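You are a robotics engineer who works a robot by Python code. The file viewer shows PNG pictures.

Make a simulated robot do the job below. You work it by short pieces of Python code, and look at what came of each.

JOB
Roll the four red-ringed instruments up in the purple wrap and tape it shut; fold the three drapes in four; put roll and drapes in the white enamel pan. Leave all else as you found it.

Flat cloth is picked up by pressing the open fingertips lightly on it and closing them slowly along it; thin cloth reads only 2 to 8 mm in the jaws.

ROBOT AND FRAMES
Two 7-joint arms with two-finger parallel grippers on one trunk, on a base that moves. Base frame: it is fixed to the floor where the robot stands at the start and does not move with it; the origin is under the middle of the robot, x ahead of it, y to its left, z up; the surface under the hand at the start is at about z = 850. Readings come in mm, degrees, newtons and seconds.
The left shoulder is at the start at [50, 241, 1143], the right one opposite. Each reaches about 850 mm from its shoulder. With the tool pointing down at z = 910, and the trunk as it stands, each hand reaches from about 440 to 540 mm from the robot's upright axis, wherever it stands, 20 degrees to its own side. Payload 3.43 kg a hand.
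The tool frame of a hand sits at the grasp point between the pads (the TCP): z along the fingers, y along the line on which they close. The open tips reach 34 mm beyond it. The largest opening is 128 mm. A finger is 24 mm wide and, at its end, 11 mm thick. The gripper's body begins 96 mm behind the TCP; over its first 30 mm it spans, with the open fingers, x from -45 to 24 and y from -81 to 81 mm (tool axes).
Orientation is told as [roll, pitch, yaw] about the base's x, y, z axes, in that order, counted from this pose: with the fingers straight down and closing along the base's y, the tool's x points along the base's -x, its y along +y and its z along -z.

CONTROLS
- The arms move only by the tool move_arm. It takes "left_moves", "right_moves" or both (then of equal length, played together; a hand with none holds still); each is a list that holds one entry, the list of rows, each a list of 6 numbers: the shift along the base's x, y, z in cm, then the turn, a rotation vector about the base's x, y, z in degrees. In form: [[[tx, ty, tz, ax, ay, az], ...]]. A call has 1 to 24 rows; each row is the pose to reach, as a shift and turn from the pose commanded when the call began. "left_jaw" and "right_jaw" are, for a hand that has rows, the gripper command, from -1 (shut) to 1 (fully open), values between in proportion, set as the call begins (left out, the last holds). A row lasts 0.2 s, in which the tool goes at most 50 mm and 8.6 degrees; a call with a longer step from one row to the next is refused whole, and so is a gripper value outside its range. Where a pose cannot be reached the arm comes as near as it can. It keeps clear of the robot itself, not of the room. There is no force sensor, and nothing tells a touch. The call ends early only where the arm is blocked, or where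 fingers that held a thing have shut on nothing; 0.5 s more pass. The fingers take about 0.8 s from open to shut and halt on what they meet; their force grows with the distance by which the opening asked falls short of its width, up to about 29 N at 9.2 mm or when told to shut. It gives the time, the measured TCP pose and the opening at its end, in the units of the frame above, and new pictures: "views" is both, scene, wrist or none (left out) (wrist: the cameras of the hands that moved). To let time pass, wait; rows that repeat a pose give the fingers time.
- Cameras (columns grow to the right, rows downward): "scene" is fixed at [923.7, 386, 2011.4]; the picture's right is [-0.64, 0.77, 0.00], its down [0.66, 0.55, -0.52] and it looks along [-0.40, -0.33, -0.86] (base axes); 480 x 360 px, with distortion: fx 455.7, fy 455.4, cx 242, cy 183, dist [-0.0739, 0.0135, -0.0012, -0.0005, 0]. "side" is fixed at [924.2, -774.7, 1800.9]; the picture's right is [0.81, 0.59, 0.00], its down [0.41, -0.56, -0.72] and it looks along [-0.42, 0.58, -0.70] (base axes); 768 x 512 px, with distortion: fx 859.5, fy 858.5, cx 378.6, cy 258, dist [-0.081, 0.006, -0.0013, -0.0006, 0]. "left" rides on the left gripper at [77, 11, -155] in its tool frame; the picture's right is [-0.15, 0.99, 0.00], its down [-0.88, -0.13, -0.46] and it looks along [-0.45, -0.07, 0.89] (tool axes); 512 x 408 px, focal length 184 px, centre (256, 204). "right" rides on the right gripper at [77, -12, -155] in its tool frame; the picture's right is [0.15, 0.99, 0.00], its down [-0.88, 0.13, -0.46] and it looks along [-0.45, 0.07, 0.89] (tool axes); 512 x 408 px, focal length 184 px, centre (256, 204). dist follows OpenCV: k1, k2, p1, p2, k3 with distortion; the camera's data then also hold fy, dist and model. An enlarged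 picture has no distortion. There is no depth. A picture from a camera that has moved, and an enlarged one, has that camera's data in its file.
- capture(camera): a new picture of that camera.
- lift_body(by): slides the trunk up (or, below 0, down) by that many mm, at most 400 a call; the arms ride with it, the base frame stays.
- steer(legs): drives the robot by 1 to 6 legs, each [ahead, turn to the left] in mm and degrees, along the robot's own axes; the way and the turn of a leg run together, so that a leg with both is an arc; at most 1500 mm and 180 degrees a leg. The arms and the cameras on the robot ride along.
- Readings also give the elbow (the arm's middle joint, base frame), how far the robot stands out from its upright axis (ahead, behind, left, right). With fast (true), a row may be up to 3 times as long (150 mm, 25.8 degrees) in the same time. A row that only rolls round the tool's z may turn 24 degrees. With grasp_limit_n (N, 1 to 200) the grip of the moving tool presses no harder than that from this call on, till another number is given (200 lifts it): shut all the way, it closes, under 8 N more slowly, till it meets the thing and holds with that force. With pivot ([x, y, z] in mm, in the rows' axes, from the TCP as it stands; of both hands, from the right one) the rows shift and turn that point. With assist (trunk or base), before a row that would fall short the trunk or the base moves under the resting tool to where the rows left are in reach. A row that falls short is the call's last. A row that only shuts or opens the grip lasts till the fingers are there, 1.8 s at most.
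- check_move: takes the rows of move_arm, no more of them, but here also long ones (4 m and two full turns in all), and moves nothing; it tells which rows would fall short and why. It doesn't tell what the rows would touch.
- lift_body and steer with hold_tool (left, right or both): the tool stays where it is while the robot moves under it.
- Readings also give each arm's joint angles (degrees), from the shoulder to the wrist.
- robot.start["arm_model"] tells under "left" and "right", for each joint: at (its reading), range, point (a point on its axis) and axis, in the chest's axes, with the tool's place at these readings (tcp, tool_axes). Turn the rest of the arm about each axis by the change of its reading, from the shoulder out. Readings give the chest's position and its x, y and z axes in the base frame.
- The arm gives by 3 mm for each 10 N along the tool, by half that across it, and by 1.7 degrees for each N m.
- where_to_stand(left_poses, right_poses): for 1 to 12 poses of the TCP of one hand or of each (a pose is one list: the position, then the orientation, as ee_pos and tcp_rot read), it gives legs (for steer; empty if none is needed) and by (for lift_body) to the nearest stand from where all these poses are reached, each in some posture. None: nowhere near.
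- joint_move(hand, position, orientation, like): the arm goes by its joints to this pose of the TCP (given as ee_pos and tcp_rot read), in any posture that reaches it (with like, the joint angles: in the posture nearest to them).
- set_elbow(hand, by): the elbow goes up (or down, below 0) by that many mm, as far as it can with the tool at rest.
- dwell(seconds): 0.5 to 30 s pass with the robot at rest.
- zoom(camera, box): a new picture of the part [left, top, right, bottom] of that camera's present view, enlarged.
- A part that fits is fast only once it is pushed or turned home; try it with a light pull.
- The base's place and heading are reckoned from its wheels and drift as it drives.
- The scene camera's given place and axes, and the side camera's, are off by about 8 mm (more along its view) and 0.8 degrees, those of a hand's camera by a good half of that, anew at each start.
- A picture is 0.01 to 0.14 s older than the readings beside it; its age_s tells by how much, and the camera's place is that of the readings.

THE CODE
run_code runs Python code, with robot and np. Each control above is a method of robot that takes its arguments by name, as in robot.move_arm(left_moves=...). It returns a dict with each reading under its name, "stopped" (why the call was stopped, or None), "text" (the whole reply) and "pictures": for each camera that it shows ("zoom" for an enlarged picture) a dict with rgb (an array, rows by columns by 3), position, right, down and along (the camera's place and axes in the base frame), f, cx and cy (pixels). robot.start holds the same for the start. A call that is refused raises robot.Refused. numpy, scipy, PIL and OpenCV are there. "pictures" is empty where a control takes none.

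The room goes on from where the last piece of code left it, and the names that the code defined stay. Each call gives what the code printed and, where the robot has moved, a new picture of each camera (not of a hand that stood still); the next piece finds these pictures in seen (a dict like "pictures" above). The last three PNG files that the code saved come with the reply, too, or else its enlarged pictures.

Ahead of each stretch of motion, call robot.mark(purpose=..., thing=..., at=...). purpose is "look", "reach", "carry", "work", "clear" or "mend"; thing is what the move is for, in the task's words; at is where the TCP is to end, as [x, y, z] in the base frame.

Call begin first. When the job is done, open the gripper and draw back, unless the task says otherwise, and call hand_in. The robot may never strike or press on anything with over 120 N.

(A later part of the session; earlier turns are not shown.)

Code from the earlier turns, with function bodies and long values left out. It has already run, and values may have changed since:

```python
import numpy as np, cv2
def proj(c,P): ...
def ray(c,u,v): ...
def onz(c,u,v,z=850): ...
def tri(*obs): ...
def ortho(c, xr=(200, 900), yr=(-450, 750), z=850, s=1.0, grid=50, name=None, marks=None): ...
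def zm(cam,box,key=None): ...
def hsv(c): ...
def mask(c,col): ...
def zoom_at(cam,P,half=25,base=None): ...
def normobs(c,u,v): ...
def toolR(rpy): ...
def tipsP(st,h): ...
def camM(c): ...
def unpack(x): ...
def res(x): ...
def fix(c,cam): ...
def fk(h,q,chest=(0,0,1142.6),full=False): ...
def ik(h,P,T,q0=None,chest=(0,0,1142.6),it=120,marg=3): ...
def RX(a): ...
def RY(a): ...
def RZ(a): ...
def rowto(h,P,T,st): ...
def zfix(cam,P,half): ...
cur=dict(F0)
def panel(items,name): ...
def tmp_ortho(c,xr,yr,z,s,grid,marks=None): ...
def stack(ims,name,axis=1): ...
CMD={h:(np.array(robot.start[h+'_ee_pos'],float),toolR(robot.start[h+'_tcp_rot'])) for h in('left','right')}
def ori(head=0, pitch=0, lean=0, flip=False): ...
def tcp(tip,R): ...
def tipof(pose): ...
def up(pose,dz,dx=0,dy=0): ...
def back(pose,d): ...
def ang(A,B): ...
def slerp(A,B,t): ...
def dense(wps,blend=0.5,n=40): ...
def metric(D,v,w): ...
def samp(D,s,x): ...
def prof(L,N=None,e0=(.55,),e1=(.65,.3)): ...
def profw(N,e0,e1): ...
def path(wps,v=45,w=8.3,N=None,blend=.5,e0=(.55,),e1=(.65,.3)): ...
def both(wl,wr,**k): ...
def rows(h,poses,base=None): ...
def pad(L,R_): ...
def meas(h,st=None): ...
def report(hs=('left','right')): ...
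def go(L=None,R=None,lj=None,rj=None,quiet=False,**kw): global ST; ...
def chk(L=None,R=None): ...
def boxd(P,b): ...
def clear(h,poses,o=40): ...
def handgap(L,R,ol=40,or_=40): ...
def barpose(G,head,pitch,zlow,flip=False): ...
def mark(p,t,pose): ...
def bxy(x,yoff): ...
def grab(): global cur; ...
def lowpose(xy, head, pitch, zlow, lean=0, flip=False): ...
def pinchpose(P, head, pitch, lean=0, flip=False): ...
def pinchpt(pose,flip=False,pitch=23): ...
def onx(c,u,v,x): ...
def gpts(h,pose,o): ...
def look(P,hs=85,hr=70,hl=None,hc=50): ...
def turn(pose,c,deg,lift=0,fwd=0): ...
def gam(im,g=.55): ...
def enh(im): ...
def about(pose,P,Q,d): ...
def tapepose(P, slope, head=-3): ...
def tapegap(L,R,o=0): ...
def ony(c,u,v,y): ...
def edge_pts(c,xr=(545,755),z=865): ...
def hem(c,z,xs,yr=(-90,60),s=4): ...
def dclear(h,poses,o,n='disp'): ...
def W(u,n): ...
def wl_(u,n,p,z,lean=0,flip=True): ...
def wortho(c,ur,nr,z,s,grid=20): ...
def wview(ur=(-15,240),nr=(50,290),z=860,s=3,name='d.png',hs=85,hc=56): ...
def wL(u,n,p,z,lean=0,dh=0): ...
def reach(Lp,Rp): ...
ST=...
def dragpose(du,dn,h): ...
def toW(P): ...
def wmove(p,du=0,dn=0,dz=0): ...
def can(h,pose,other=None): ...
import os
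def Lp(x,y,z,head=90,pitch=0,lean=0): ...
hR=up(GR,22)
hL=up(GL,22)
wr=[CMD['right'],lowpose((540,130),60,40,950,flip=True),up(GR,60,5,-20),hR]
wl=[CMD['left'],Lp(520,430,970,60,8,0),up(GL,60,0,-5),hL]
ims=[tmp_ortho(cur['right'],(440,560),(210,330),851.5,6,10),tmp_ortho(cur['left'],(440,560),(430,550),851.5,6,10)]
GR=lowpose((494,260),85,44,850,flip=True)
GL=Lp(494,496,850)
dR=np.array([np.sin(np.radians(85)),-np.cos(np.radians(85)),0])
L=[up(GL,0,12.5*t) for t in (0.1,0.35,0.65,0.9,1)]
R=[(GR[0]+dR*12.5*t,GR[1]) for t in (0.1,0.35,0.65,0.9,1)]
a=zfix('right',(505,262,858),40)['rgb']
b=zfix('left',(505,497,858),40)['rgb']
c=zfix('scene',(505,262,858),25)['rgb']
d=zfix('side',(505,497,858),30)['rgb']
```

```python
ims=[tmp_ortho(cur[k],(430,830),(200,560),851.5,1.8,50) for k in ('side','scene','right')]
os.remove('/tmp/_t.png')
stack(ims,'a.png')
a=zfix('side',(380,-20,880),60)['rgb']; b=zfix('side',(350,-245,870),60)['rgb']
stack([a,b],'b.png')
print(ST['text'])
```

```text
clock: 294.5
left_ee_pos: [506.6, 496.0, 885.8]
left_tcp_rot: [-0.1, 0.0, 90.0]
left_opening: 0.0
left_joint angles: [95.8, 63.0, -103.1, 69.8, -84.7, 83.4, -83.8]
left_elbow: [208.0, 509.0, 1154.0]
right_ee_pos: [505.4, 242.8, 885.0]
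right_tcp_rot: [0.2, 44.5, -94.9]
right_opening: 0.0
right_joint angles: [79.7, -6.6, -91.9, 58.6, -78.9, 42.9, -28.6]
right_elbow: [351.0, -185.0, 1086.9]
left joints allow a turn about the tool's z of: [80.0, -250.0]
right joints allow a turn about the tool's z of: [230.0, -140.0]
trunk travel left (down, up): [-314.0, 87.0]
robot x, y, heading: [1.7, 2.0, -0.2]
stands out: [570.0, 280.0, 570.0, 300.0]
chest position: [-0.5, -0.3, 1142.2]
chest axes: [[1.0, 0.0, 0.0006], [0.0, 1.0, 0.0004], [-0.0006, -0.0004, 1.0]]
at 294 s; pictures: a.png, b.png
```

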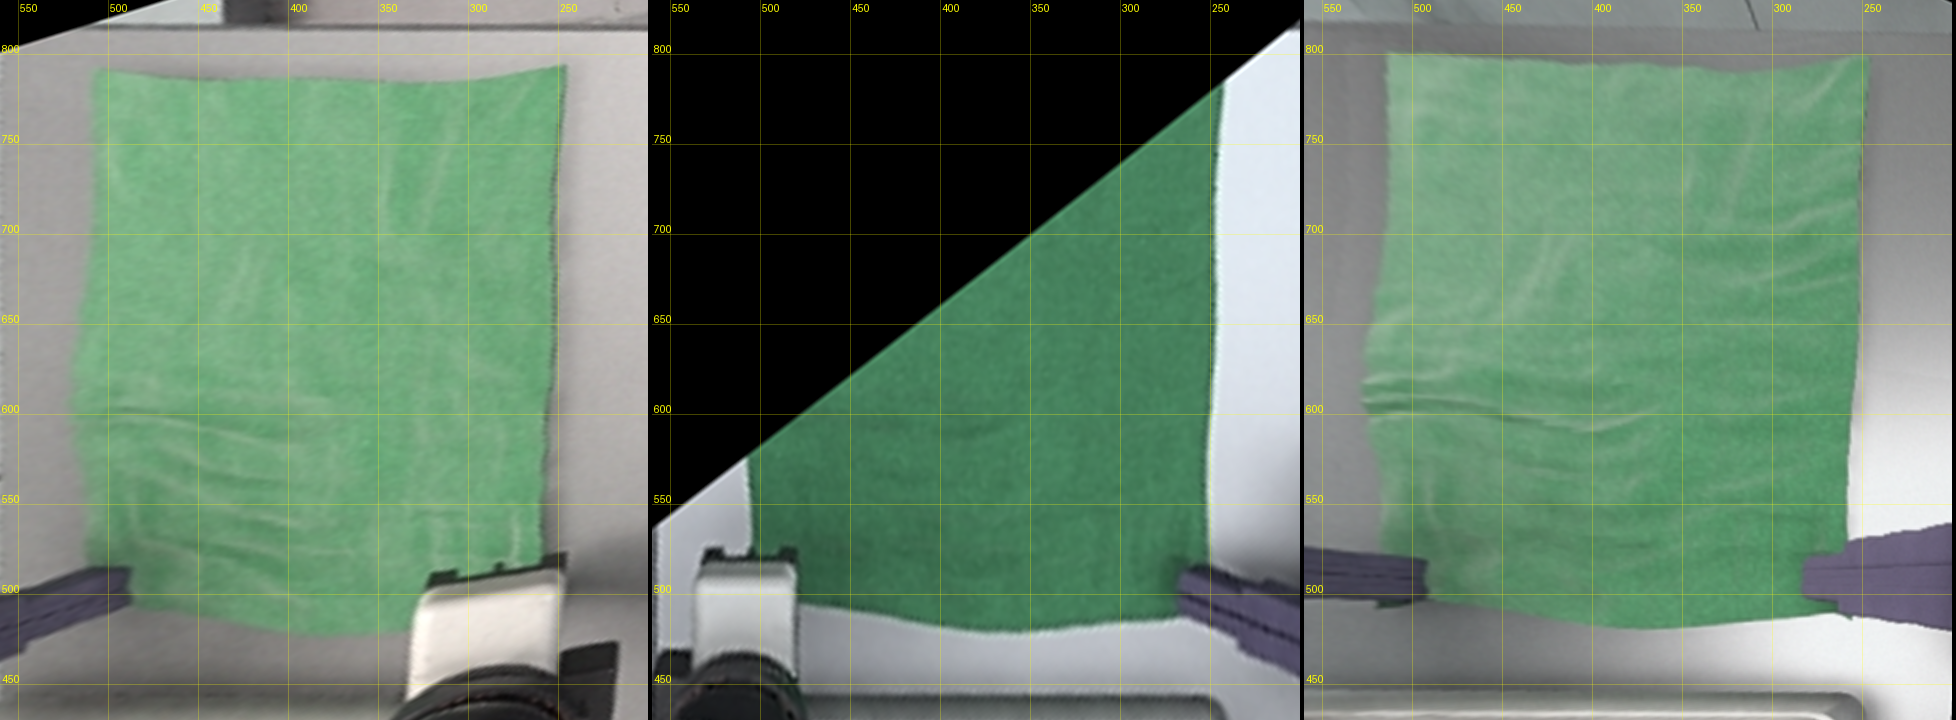

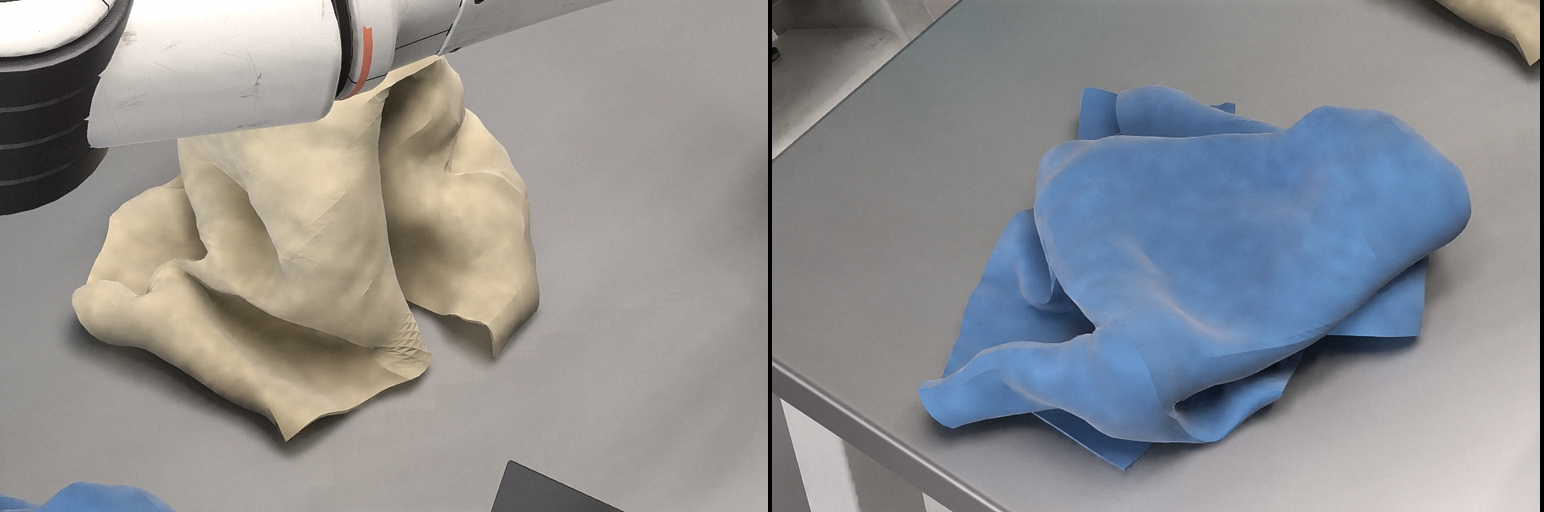

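```python
z1=zfix('side',(560,440,852),48); z2=zfix('left',(560,440,852),90); z3=zfix('right',(560,330,852),70)
def enh(im):
    g=im.astype(float).mean(2); h=g-cv2.GaussianBlur(g,(0,0),12); h=cv2.GaussianBlur(h,(0,0),1.0)
    return np.repeat(np.clip(128+h*14,0,255).astype(np.uint8)[...,None],3,2)
ims=[]
for z in (z1,z2):
    z=dict(z); z['rgb']=enh(z['rgb']); ims.append(tmp_ortho(z,(470,650),(350,530),851.5,5,20))
os.remove('/tmp/_t.png'); stack(ims,'a.png')
```

```text
at 294 s; pictures: a.png
```

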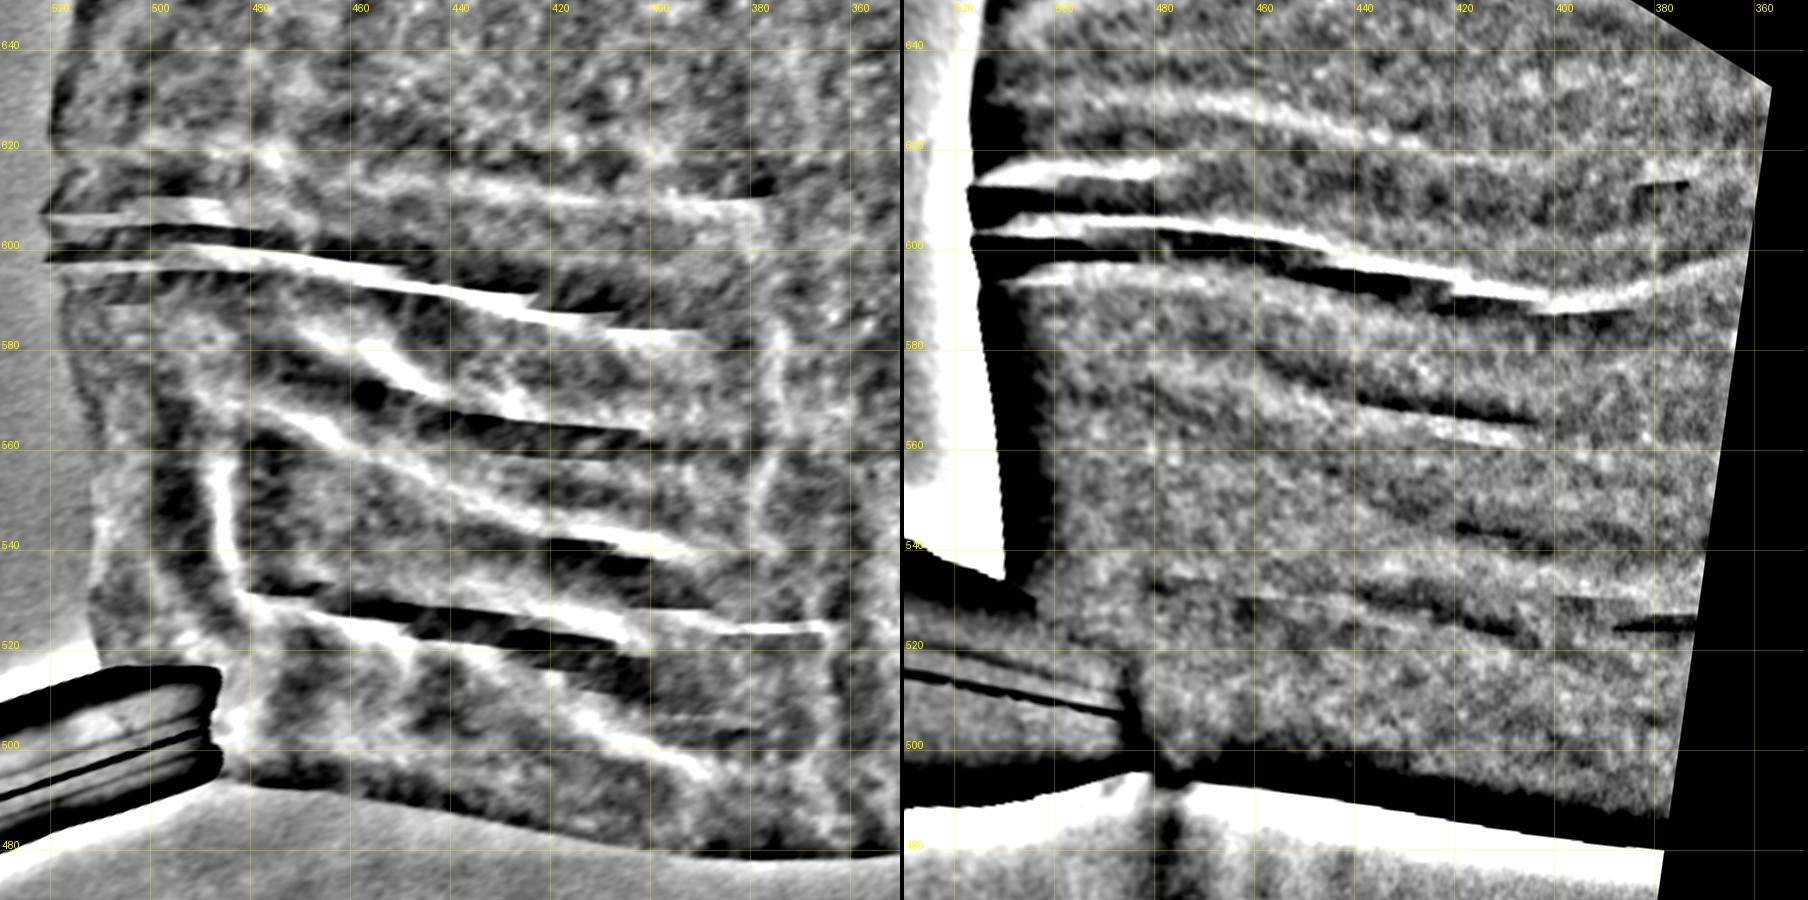

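```python
GR=lowpose((522,258),85,44,850,flip=True); GL=Lp(526,497,850)
mark('mend','green drape',GR)
L=[up(CMD['left'],8),up(GL,11,-8),up(GL,11)]; R=[up(CMD['right'],8),up(GR,11,-6),up(GR,11)]
go(L,R,lj=60,rj=60,grasp_limit_n=20)
grab()
ims=[tmp_ortho(cur['right'],(460,580),(210,330),851.5,6,10),tmp_ortho(cur['left'],(460,580),(430,550),851.5,6,10)]
os.remove('/tmp/_t.png'); stack(ims,'b.png')
```

```text
t 295.4 rows 3 chest z 1142.2
  left tip [525.7 497.1 861.6] err [-0.3  0.2  0.6] 0.1 open 59.9 q [96, 59, -102, 63, -84, 85, -86]
  right tip [522.3 265.  869.3] err [-0.3 -0.1  0. ] 0.2 open 59.6 q [80, -8, -90, 54, -77, 46, -32]
at 295 s; pictures: scene, right, left, side, b.png
```

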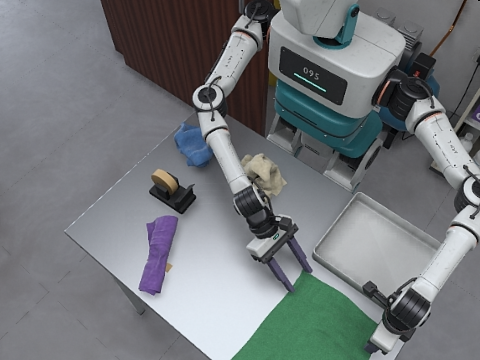

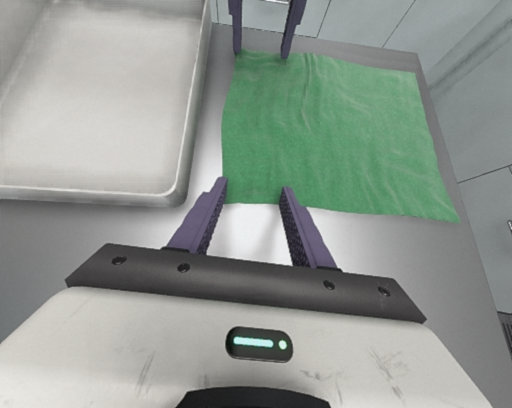

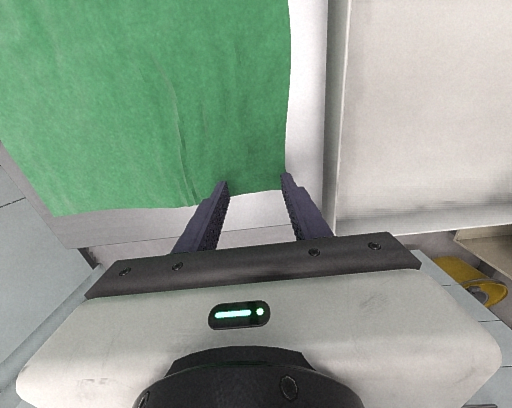

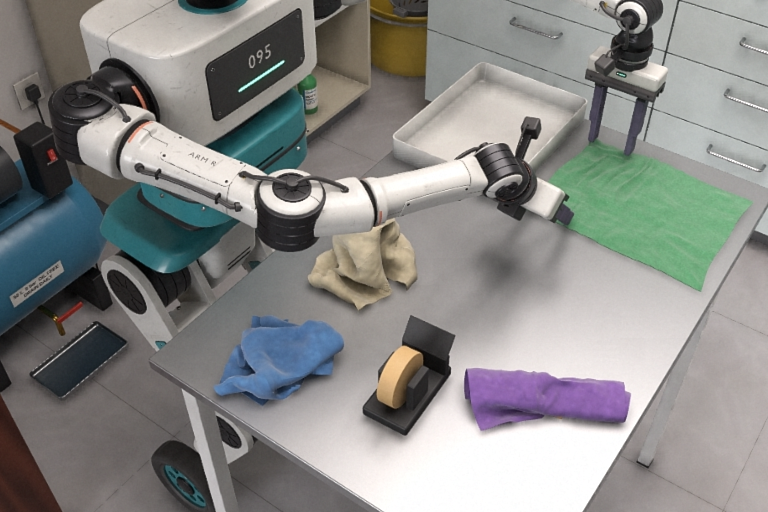

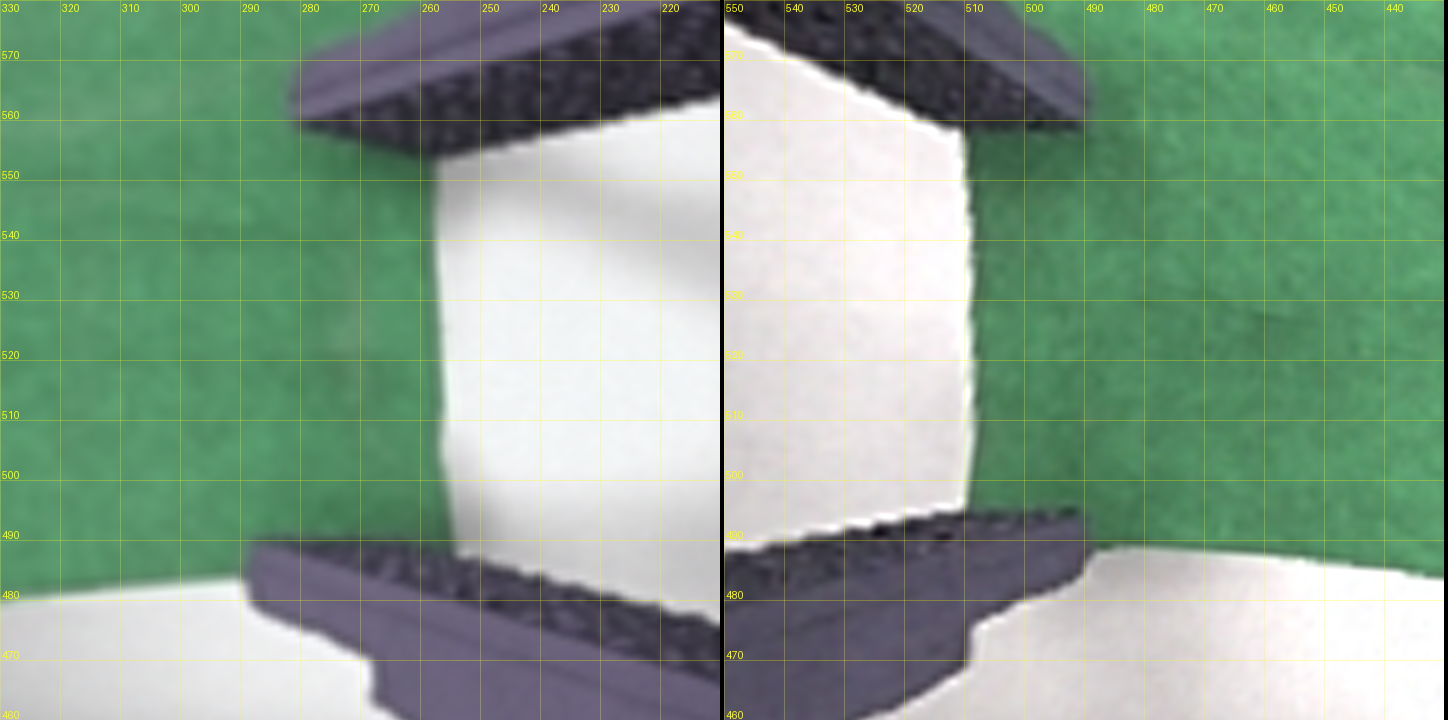

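```python
GR=lowpose((522,268),85,44,850.3,flip=True); GL=Lp(526,495,850)
mark('work','green drape',GR)
L,R=both([CMD['left'],GL],[CMD['right'],GR],v=10)
go(L,R)
go([GL],[GR],lj=0,rj=0,grasp_limit_n=5)
grab()
a=zfix('right',(522,268,858),45)['rgb']; b=zfix('left',(526,497,858),45)['rgb']
c=zfix('scene',(522,268,858),25)['rgb']; d=zfix('side',(526,497,858),30)['rgb']
stack([a,b],'a.png'); stack([c,d],'b.png')
```

```text
t 296.2 rows 3 chest z 1142.4
  left tip [525.7 495.1 851.7] err [-0.4  0.1  1.7] 0.1 open 59.9 q [95, 59, -102, 64, -84, 84, -86]
  right tip [522.8 274.9 860.8] err [ 0.1 -0.3  2.1] 0.1 open 59.6 q [79, -11, -90, 50, -77, 46, -34]
t 301.6 rows 1 chest z 1142.2
  left tip [526.2 494.2 851.8] err [ 0.2 -0.9  1.8] 0.1 open 3.0 q [95, 59, -102, 64, -84, 84, -86]
  right tip [522.9 275.4 860.7] err [0.1 0.2 2. ] 0.3 open 2.6 q [79, -11, -90, 50, -77, 45, -34]
at 302 s; pictures: scene, right, left, side, a.png, b.png
```

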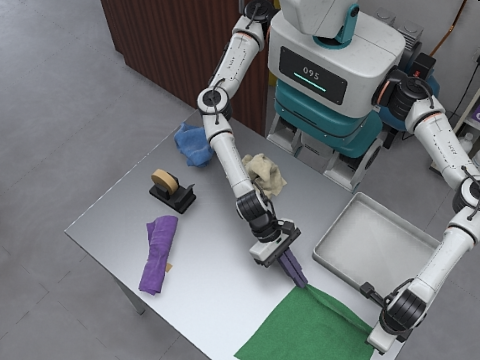

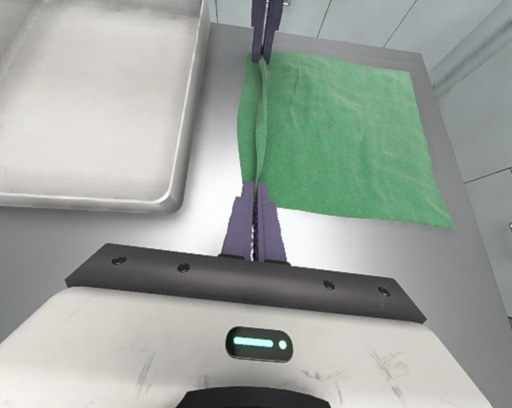

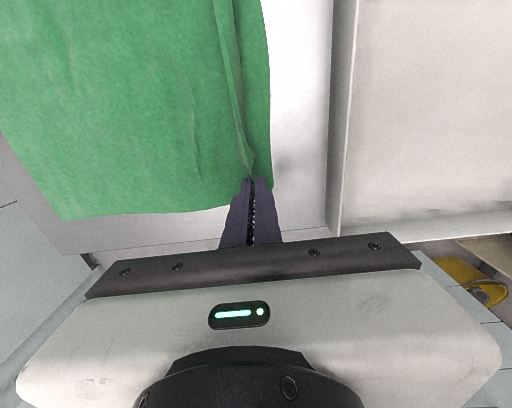

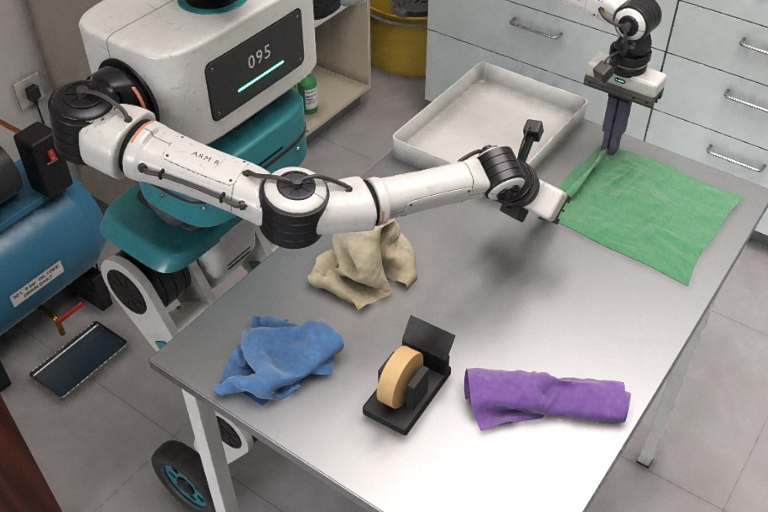

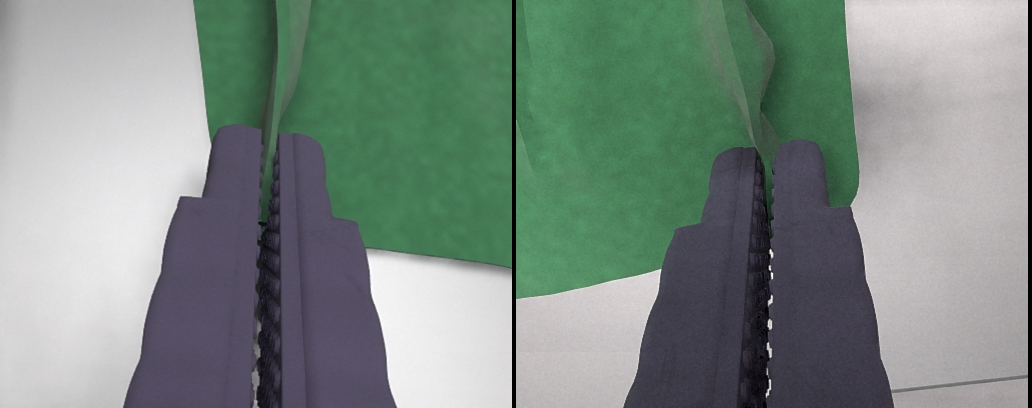

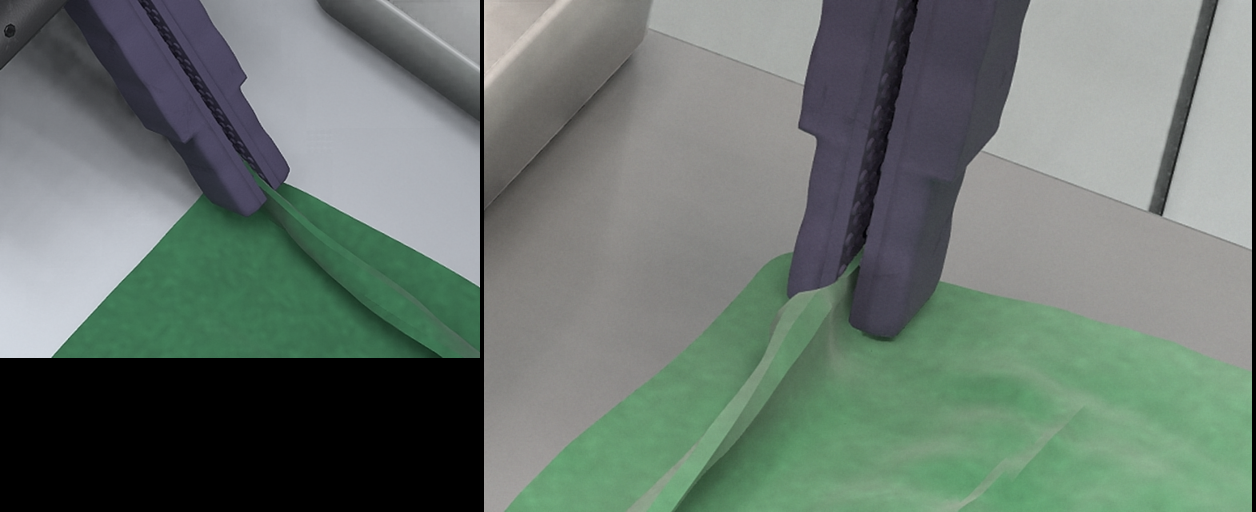

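```python
def pair(x,y,z,D=225,lean=0,hr=85,pr=44):
    # y: right pinch; the left one is D further left
    return Lp(x,y+D,z,90,0,lean), lowpose((x,y),hr,pr,z,lean=lean,flip=True)
a1,b1=pair(526,268,900); a2,b2=pair(520,255,1020); a3,b3=pair(475,238,1116)
L,R=both([CMD['left'],a1,a2,a3],[CMD['right'],b1,b2,b3],v=32,e0=(.2,.55),e1=(.7,.45,.2))
chk(L,R); handgap(L,R,3,3)
mark('work','green drape',b3)
go(L,R,lj=0,rj=0,grasp_limit_n=18)
grab()
a=zfix('side',(480,350,980),130)['rgb']; b=zfix('scene',(480,350,980),80)['rgb']
stack([a,b],'a.png')
```

```text
chk 12 every row is in reach
handgap (np.float64(162.2), 11, 'cam', 'cam')
t 304.5 rows 12 chest z 1142.9
  left tip [ 475.5  463.1 1116. ] err [0.5 0.1 0. ] 0.1 open 3.0 q [130, 55, -108, 64, -76, 113, -82]
  right tip [ 476.   245.  1124.5] err [ 0.3 -0.2  0.1] 0.1 open 2.6 q [107, -3, -80, 65, -68, 63, -16]
at 306 s; pictures: scene, right, left, side, a.png
```

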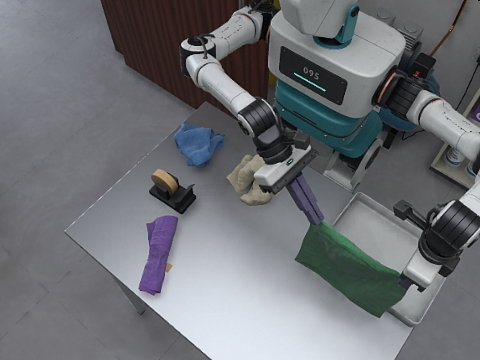

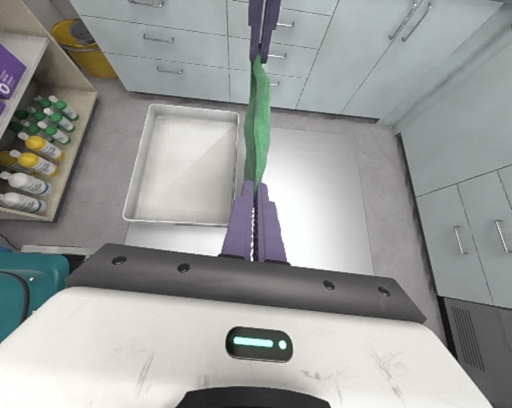

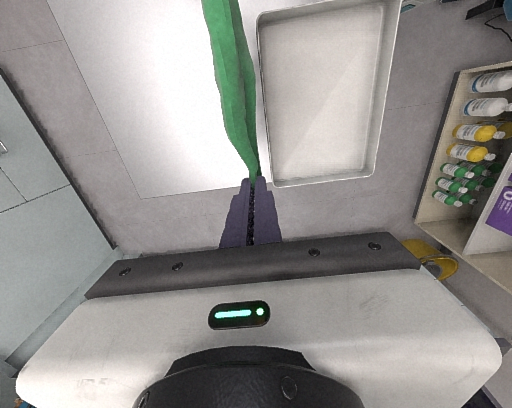

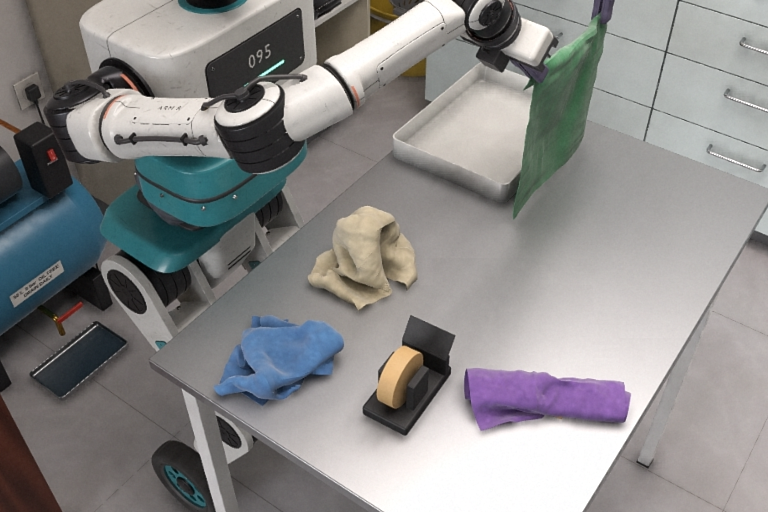

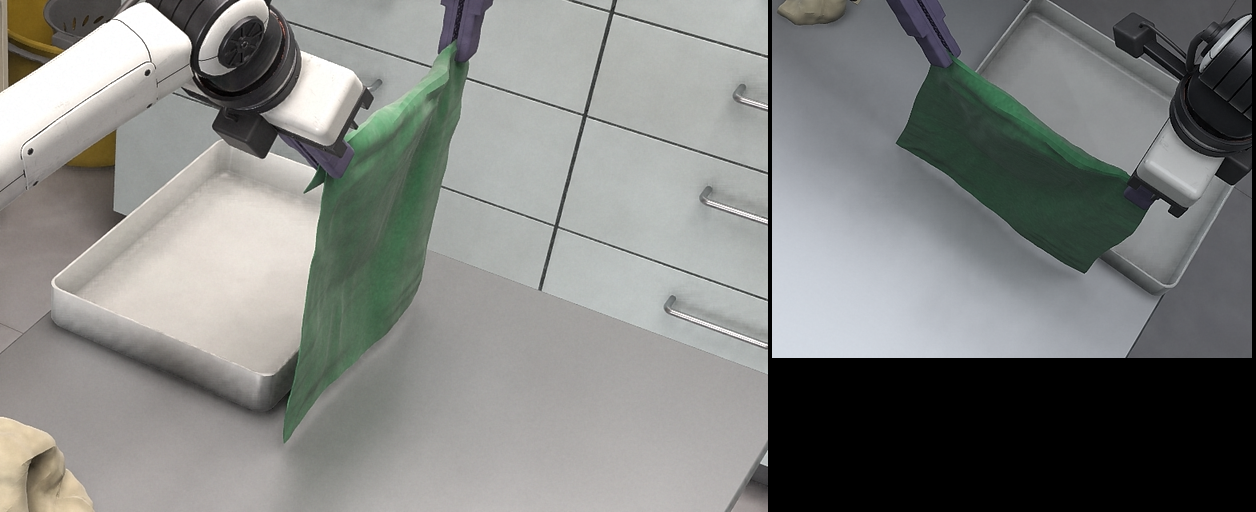

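```python
zs=zfix('side',(480,350,980),130); zc=zfix('scene',(480,350,980),80)
print(tri((zs,284,442),(zc,897-772,143)))
print(onx(zc,1085-772,272,478), onx(zs,305,194,470))
w=[(485,1106,0),(560,1031,10),(650,936,22)]
PL=[pair(x,238,z,lean=l,hr=85-l*0.4) for x,z,l in w]
L,R=both([CMD['left']]+[p[0] for p in PL],[CMD['right']]+[p[1] for p in PL],v=26,e0=(.4,.7),e1=(.7,.4))
chk(L,R); clear('left',L,3); clear('right',R,3)
```

```text
(array([478.4, 216. , 859.3]), array([0.2, 0.2]))
[478.         474.5572906  874.77412184] [ 470.          210.17219965 1108.11139476]
chk 12 every row is in reach
left clear {}
right clear {}
at 306 s; pictures: scene, side, 1349_zoom.png, 1350_zoom.png
```

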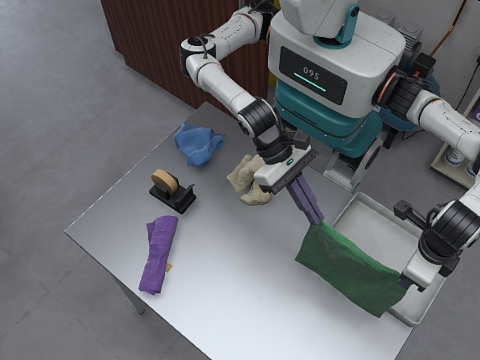

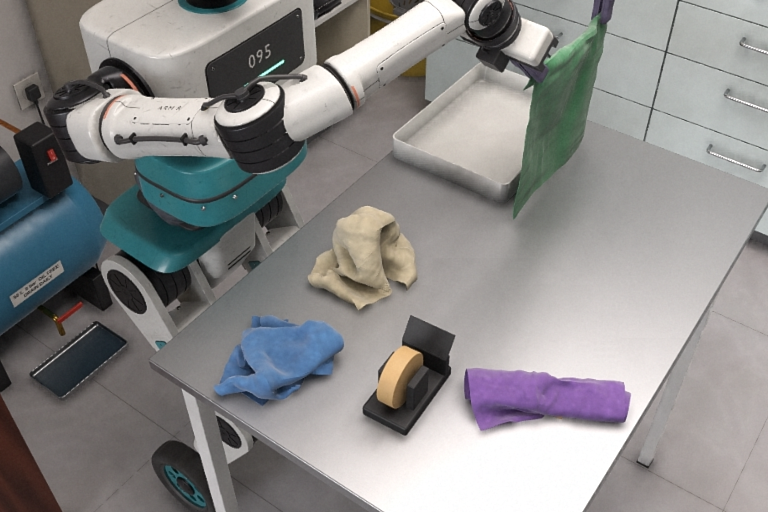

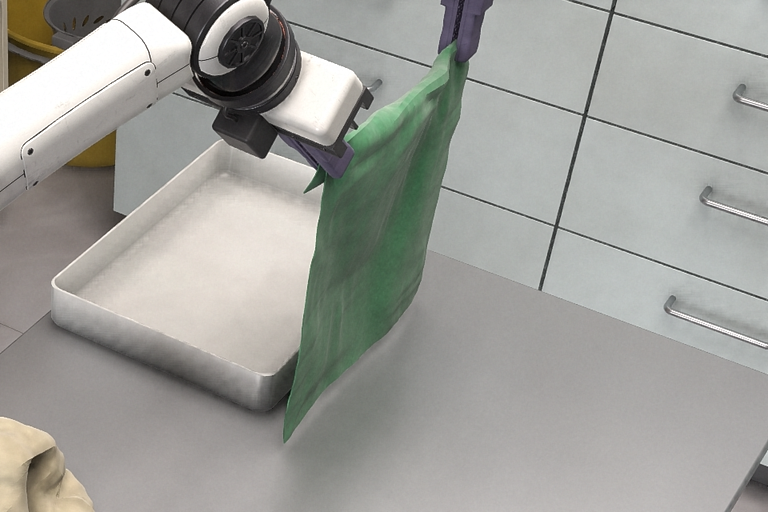

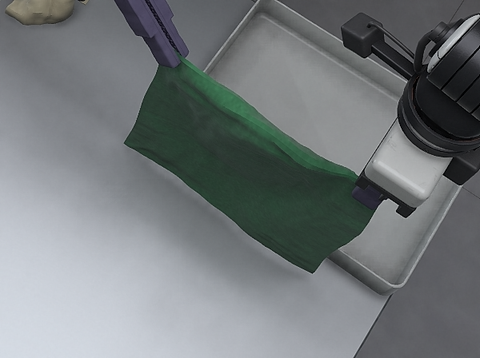

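```python
w=[(488,1104,0),(570,1030,10),(660,942,22)]
PL=[pair(x,238,z,lean=l,hr=85-l*0.4) for x,z,l in w]
L,R=both([CMD['left']]+[p[0] for p in PL],[CMD['right']]+[p[1] for p in PL],v=26,e0=(.4,.7),e1=(.7,.4))
assert 'every row' in chk(L,R)
mark('work','green drape',R[-1])
go(L,R)
grab()
ims=[tmp_ortho(cur[k],(430,730),(180,520),851.5,2,20) for k in ('side','scene','left')]
os.remove('/tmp/_t.png'); stack(ims,'a.png')
a=zfix('side',(570,350,880),90)['rgb']; b=zfix('scene',(570,350,880),70)['rgb']
stack([a,b],'b.png')
```

```text
chk 12 every row is in reach
t 309.0 rows 12 chest z 1142.5
  left tip [660.  462.8 941.5] err [ 0.   0.  -0.5] 0.3 open 3.0 q [104, 50, -108, 56, -80, 68, -86]
  right tip [661.9 244.4 950.7] err [ 0.2 -0.5  0.4] 0.1 open 2.6 q [90, -15, -92, 37, -85, 40, -35]
at 309 s; pictures: scene, right, left, side, b.png
```

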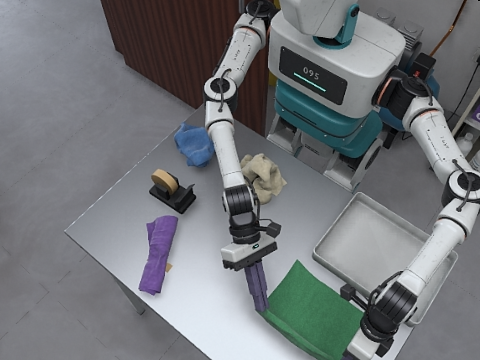

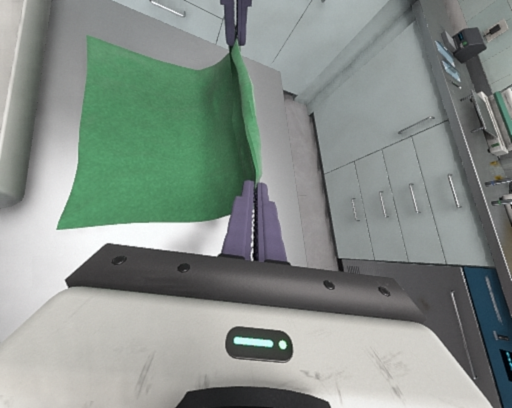

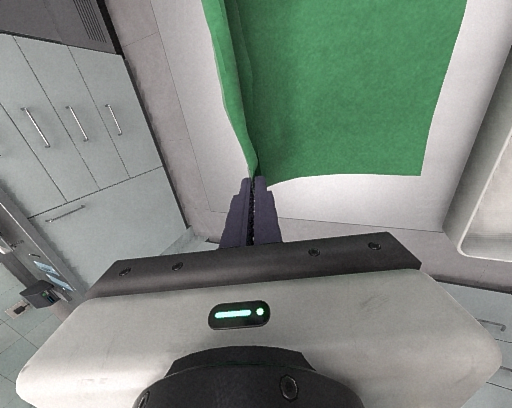

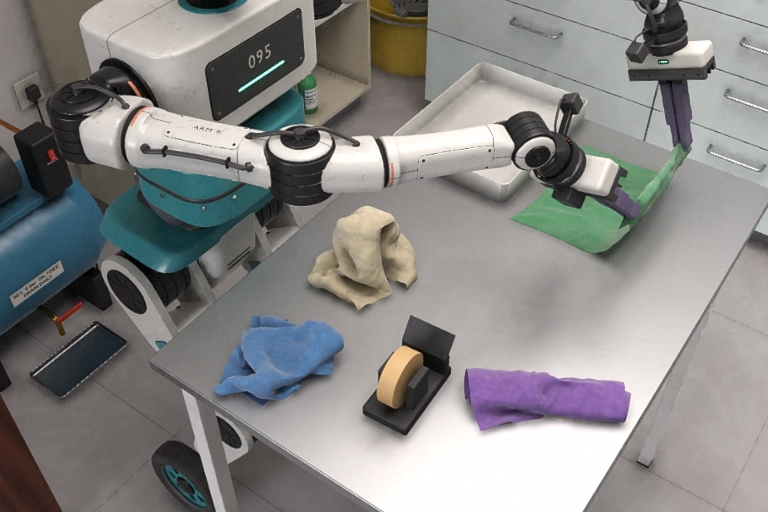

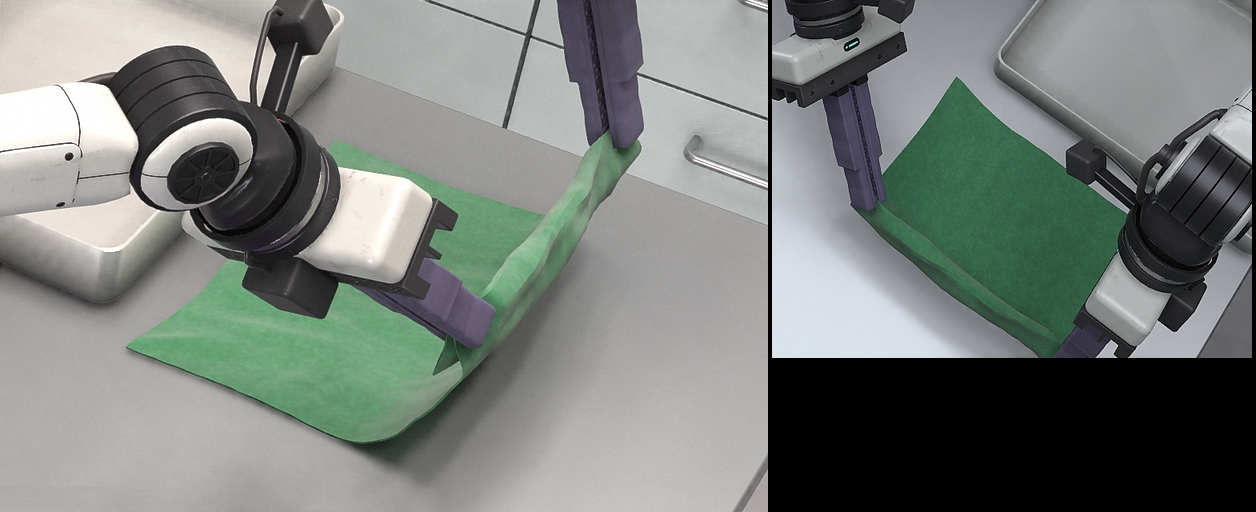

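```python
ims=[tmp_ortho(cur[k],(430,730),(180,520),851.5,1.9,20) for k in ('side','right','left')]
os.remove('/tmp/_t.png'); stack(ims,'c.png')
print(onz(cur['right'],56.5,229,851.5),onz(cur['right'],87,35.5,851.5),onz(cur['left'],421,175,851.5),onz(cur['side'],512,218.5,851.5))
zs=zfix('side',(570,350,880),90); zc=zfix('scene',(570,350,880),70)
print('hem corner',tri((zs,432,376),(zc,850-772,204)))
```

```text
[473.0887511  224.33691304 851.5       ] [483.72872927 485.09124796 851.5       ] [482.18146307 483.8262692  851.5       ] [472.76974488 223.61572838 851.5       ]
hem corner (array([659. , 222.9, 921.3]), array([6.9, 6.9]))
at 309 s; pictures: c.png
```

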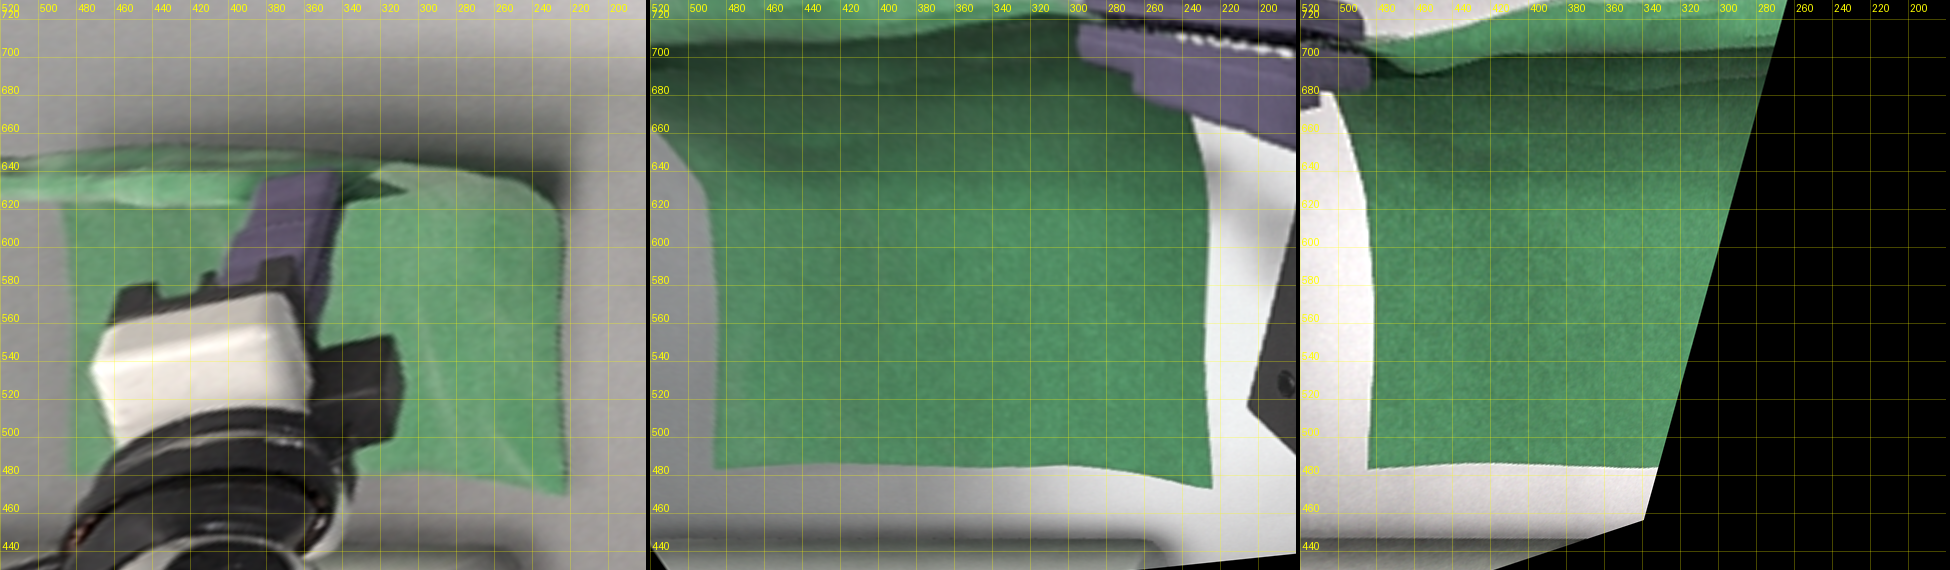

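```python
def pair2(x,y,z,D,dxl,lean=0,hr=85,pr=44):
    return Lp(x+dxl,y+D,z,90,0,lean), lowpose((x,y),hr,pr,z,lean=lean,flip=True)
w=[(620,942,16,227,3),(570,918,6,229,7),(534,884,0,230,10),(530,872,0,230,11),(543,853,0,230,11)]
PL=[pair2(x,238,z,D,dx,lean=l,hr=85-l*0.4) for x,z,l,D,dx in w]
L1,R1=both([CMD['left']]+[p[0] for p in PL[:4]],[CMD['right']]+[p[1] for p in PL[:4]],v=22,e0=(.4,.7),e1=(.7,.4))
assert 'every row' in chk(L1,R1)
mark('work','green drape',PL[-1][1])
go(L1,R1)
grab()
a=zfix('side',(560,330,870),80)['rgb']; b=zfix('scene',(550,350,870),65)['rgb']
stack([a,b],'a.png')
a=zfix('right',(530,260,862),75)['rgb']; b=zfix('left',(540,450,862),75)['rgb']
stack([a,b],'b.png')
```

```text
chk 9 every row is in reach
t 311.3 rows 9 chest z 1142.6
  left tip [540.4 467.9 872.3] err [-0.7 -0.1  0.3] 0.4 open 3.0 q [102, 55, -111, 64, -79, 83, -83]
  right tip [531.3 245.1 880.4] err [0.5 0.1 0.1] 0.3 open 2.6 q [81, -5, -89, 56, -76, 47, -33]
at 311 s; pictures: scene, right, left, side, a.png, b.png
```

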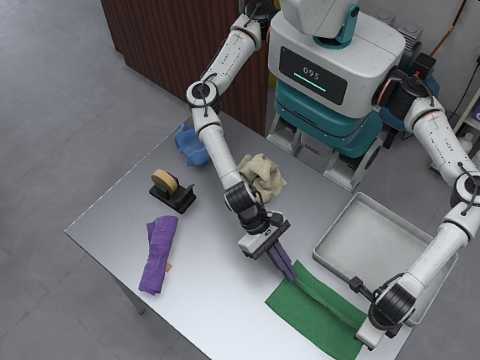

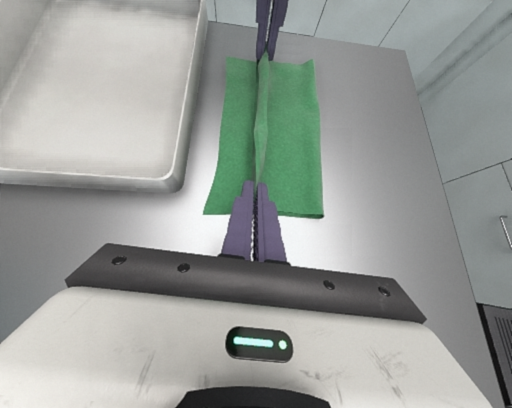

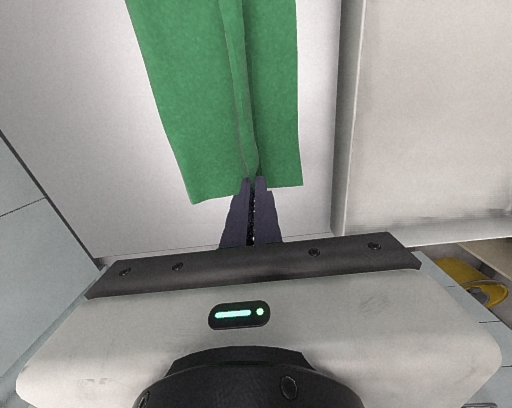

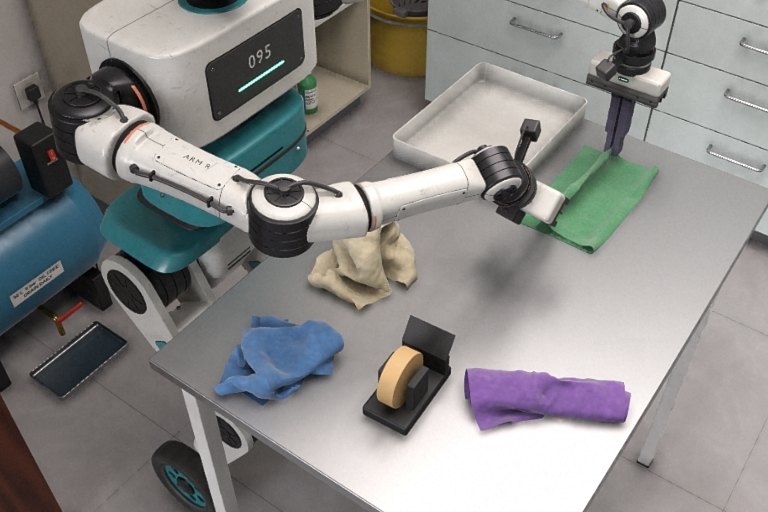

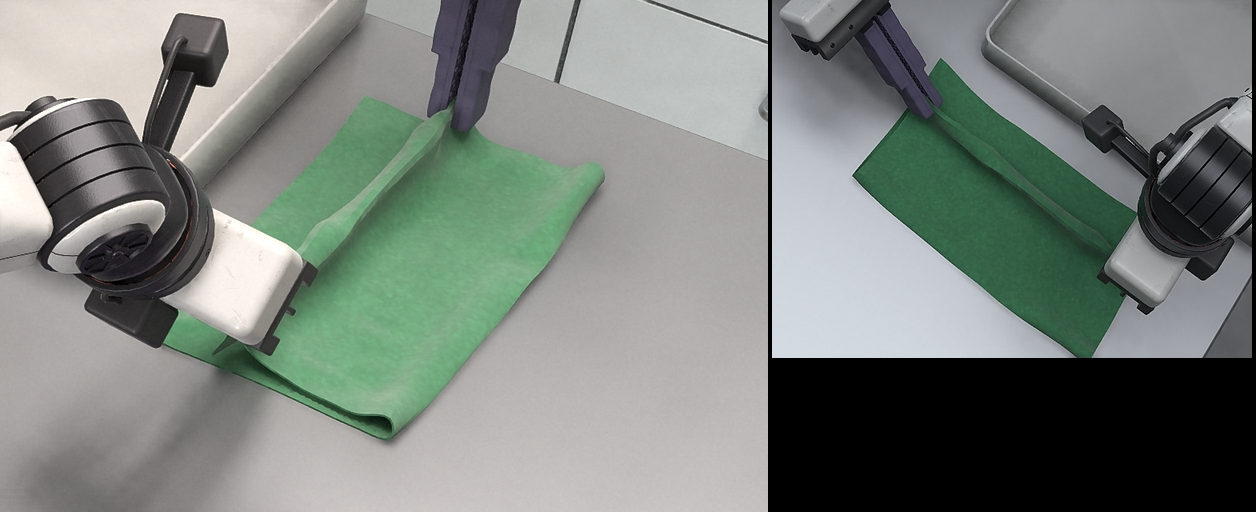

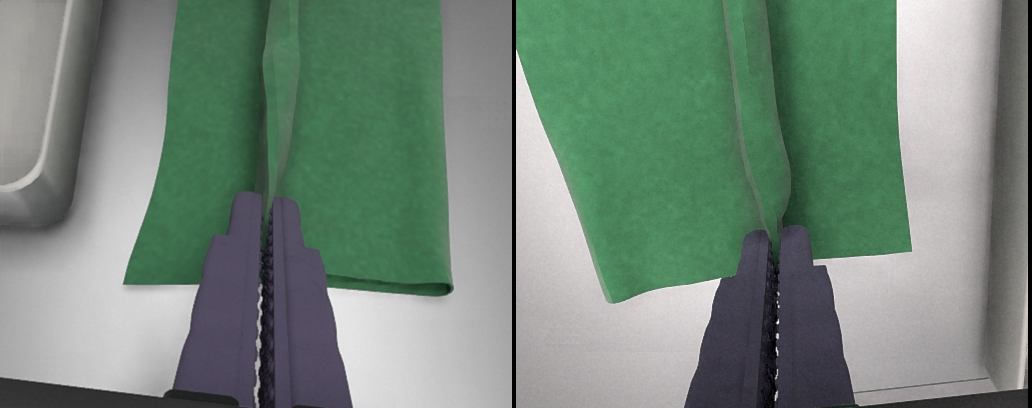

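```python
ims=[tmp_ortho(cur[k],(450,670),(200,510),853,2.05,20) for k in ('side','right','left')]
os.remove('/tmp/_t.png'); stack(ims,'c.png')
a=zfix('side',(535,235,865),25)['rgb']; b=zfix('right',(535,400,868),32)['rgb']; c=zfix('left',(535,330,868),45)['rgb']
stack([a,gam(b,0.6) if 'gam' in globals() else b,gam(c,0.6)],'d.png')
```

```text
at 311 s; pictures: c.png, d.png
```

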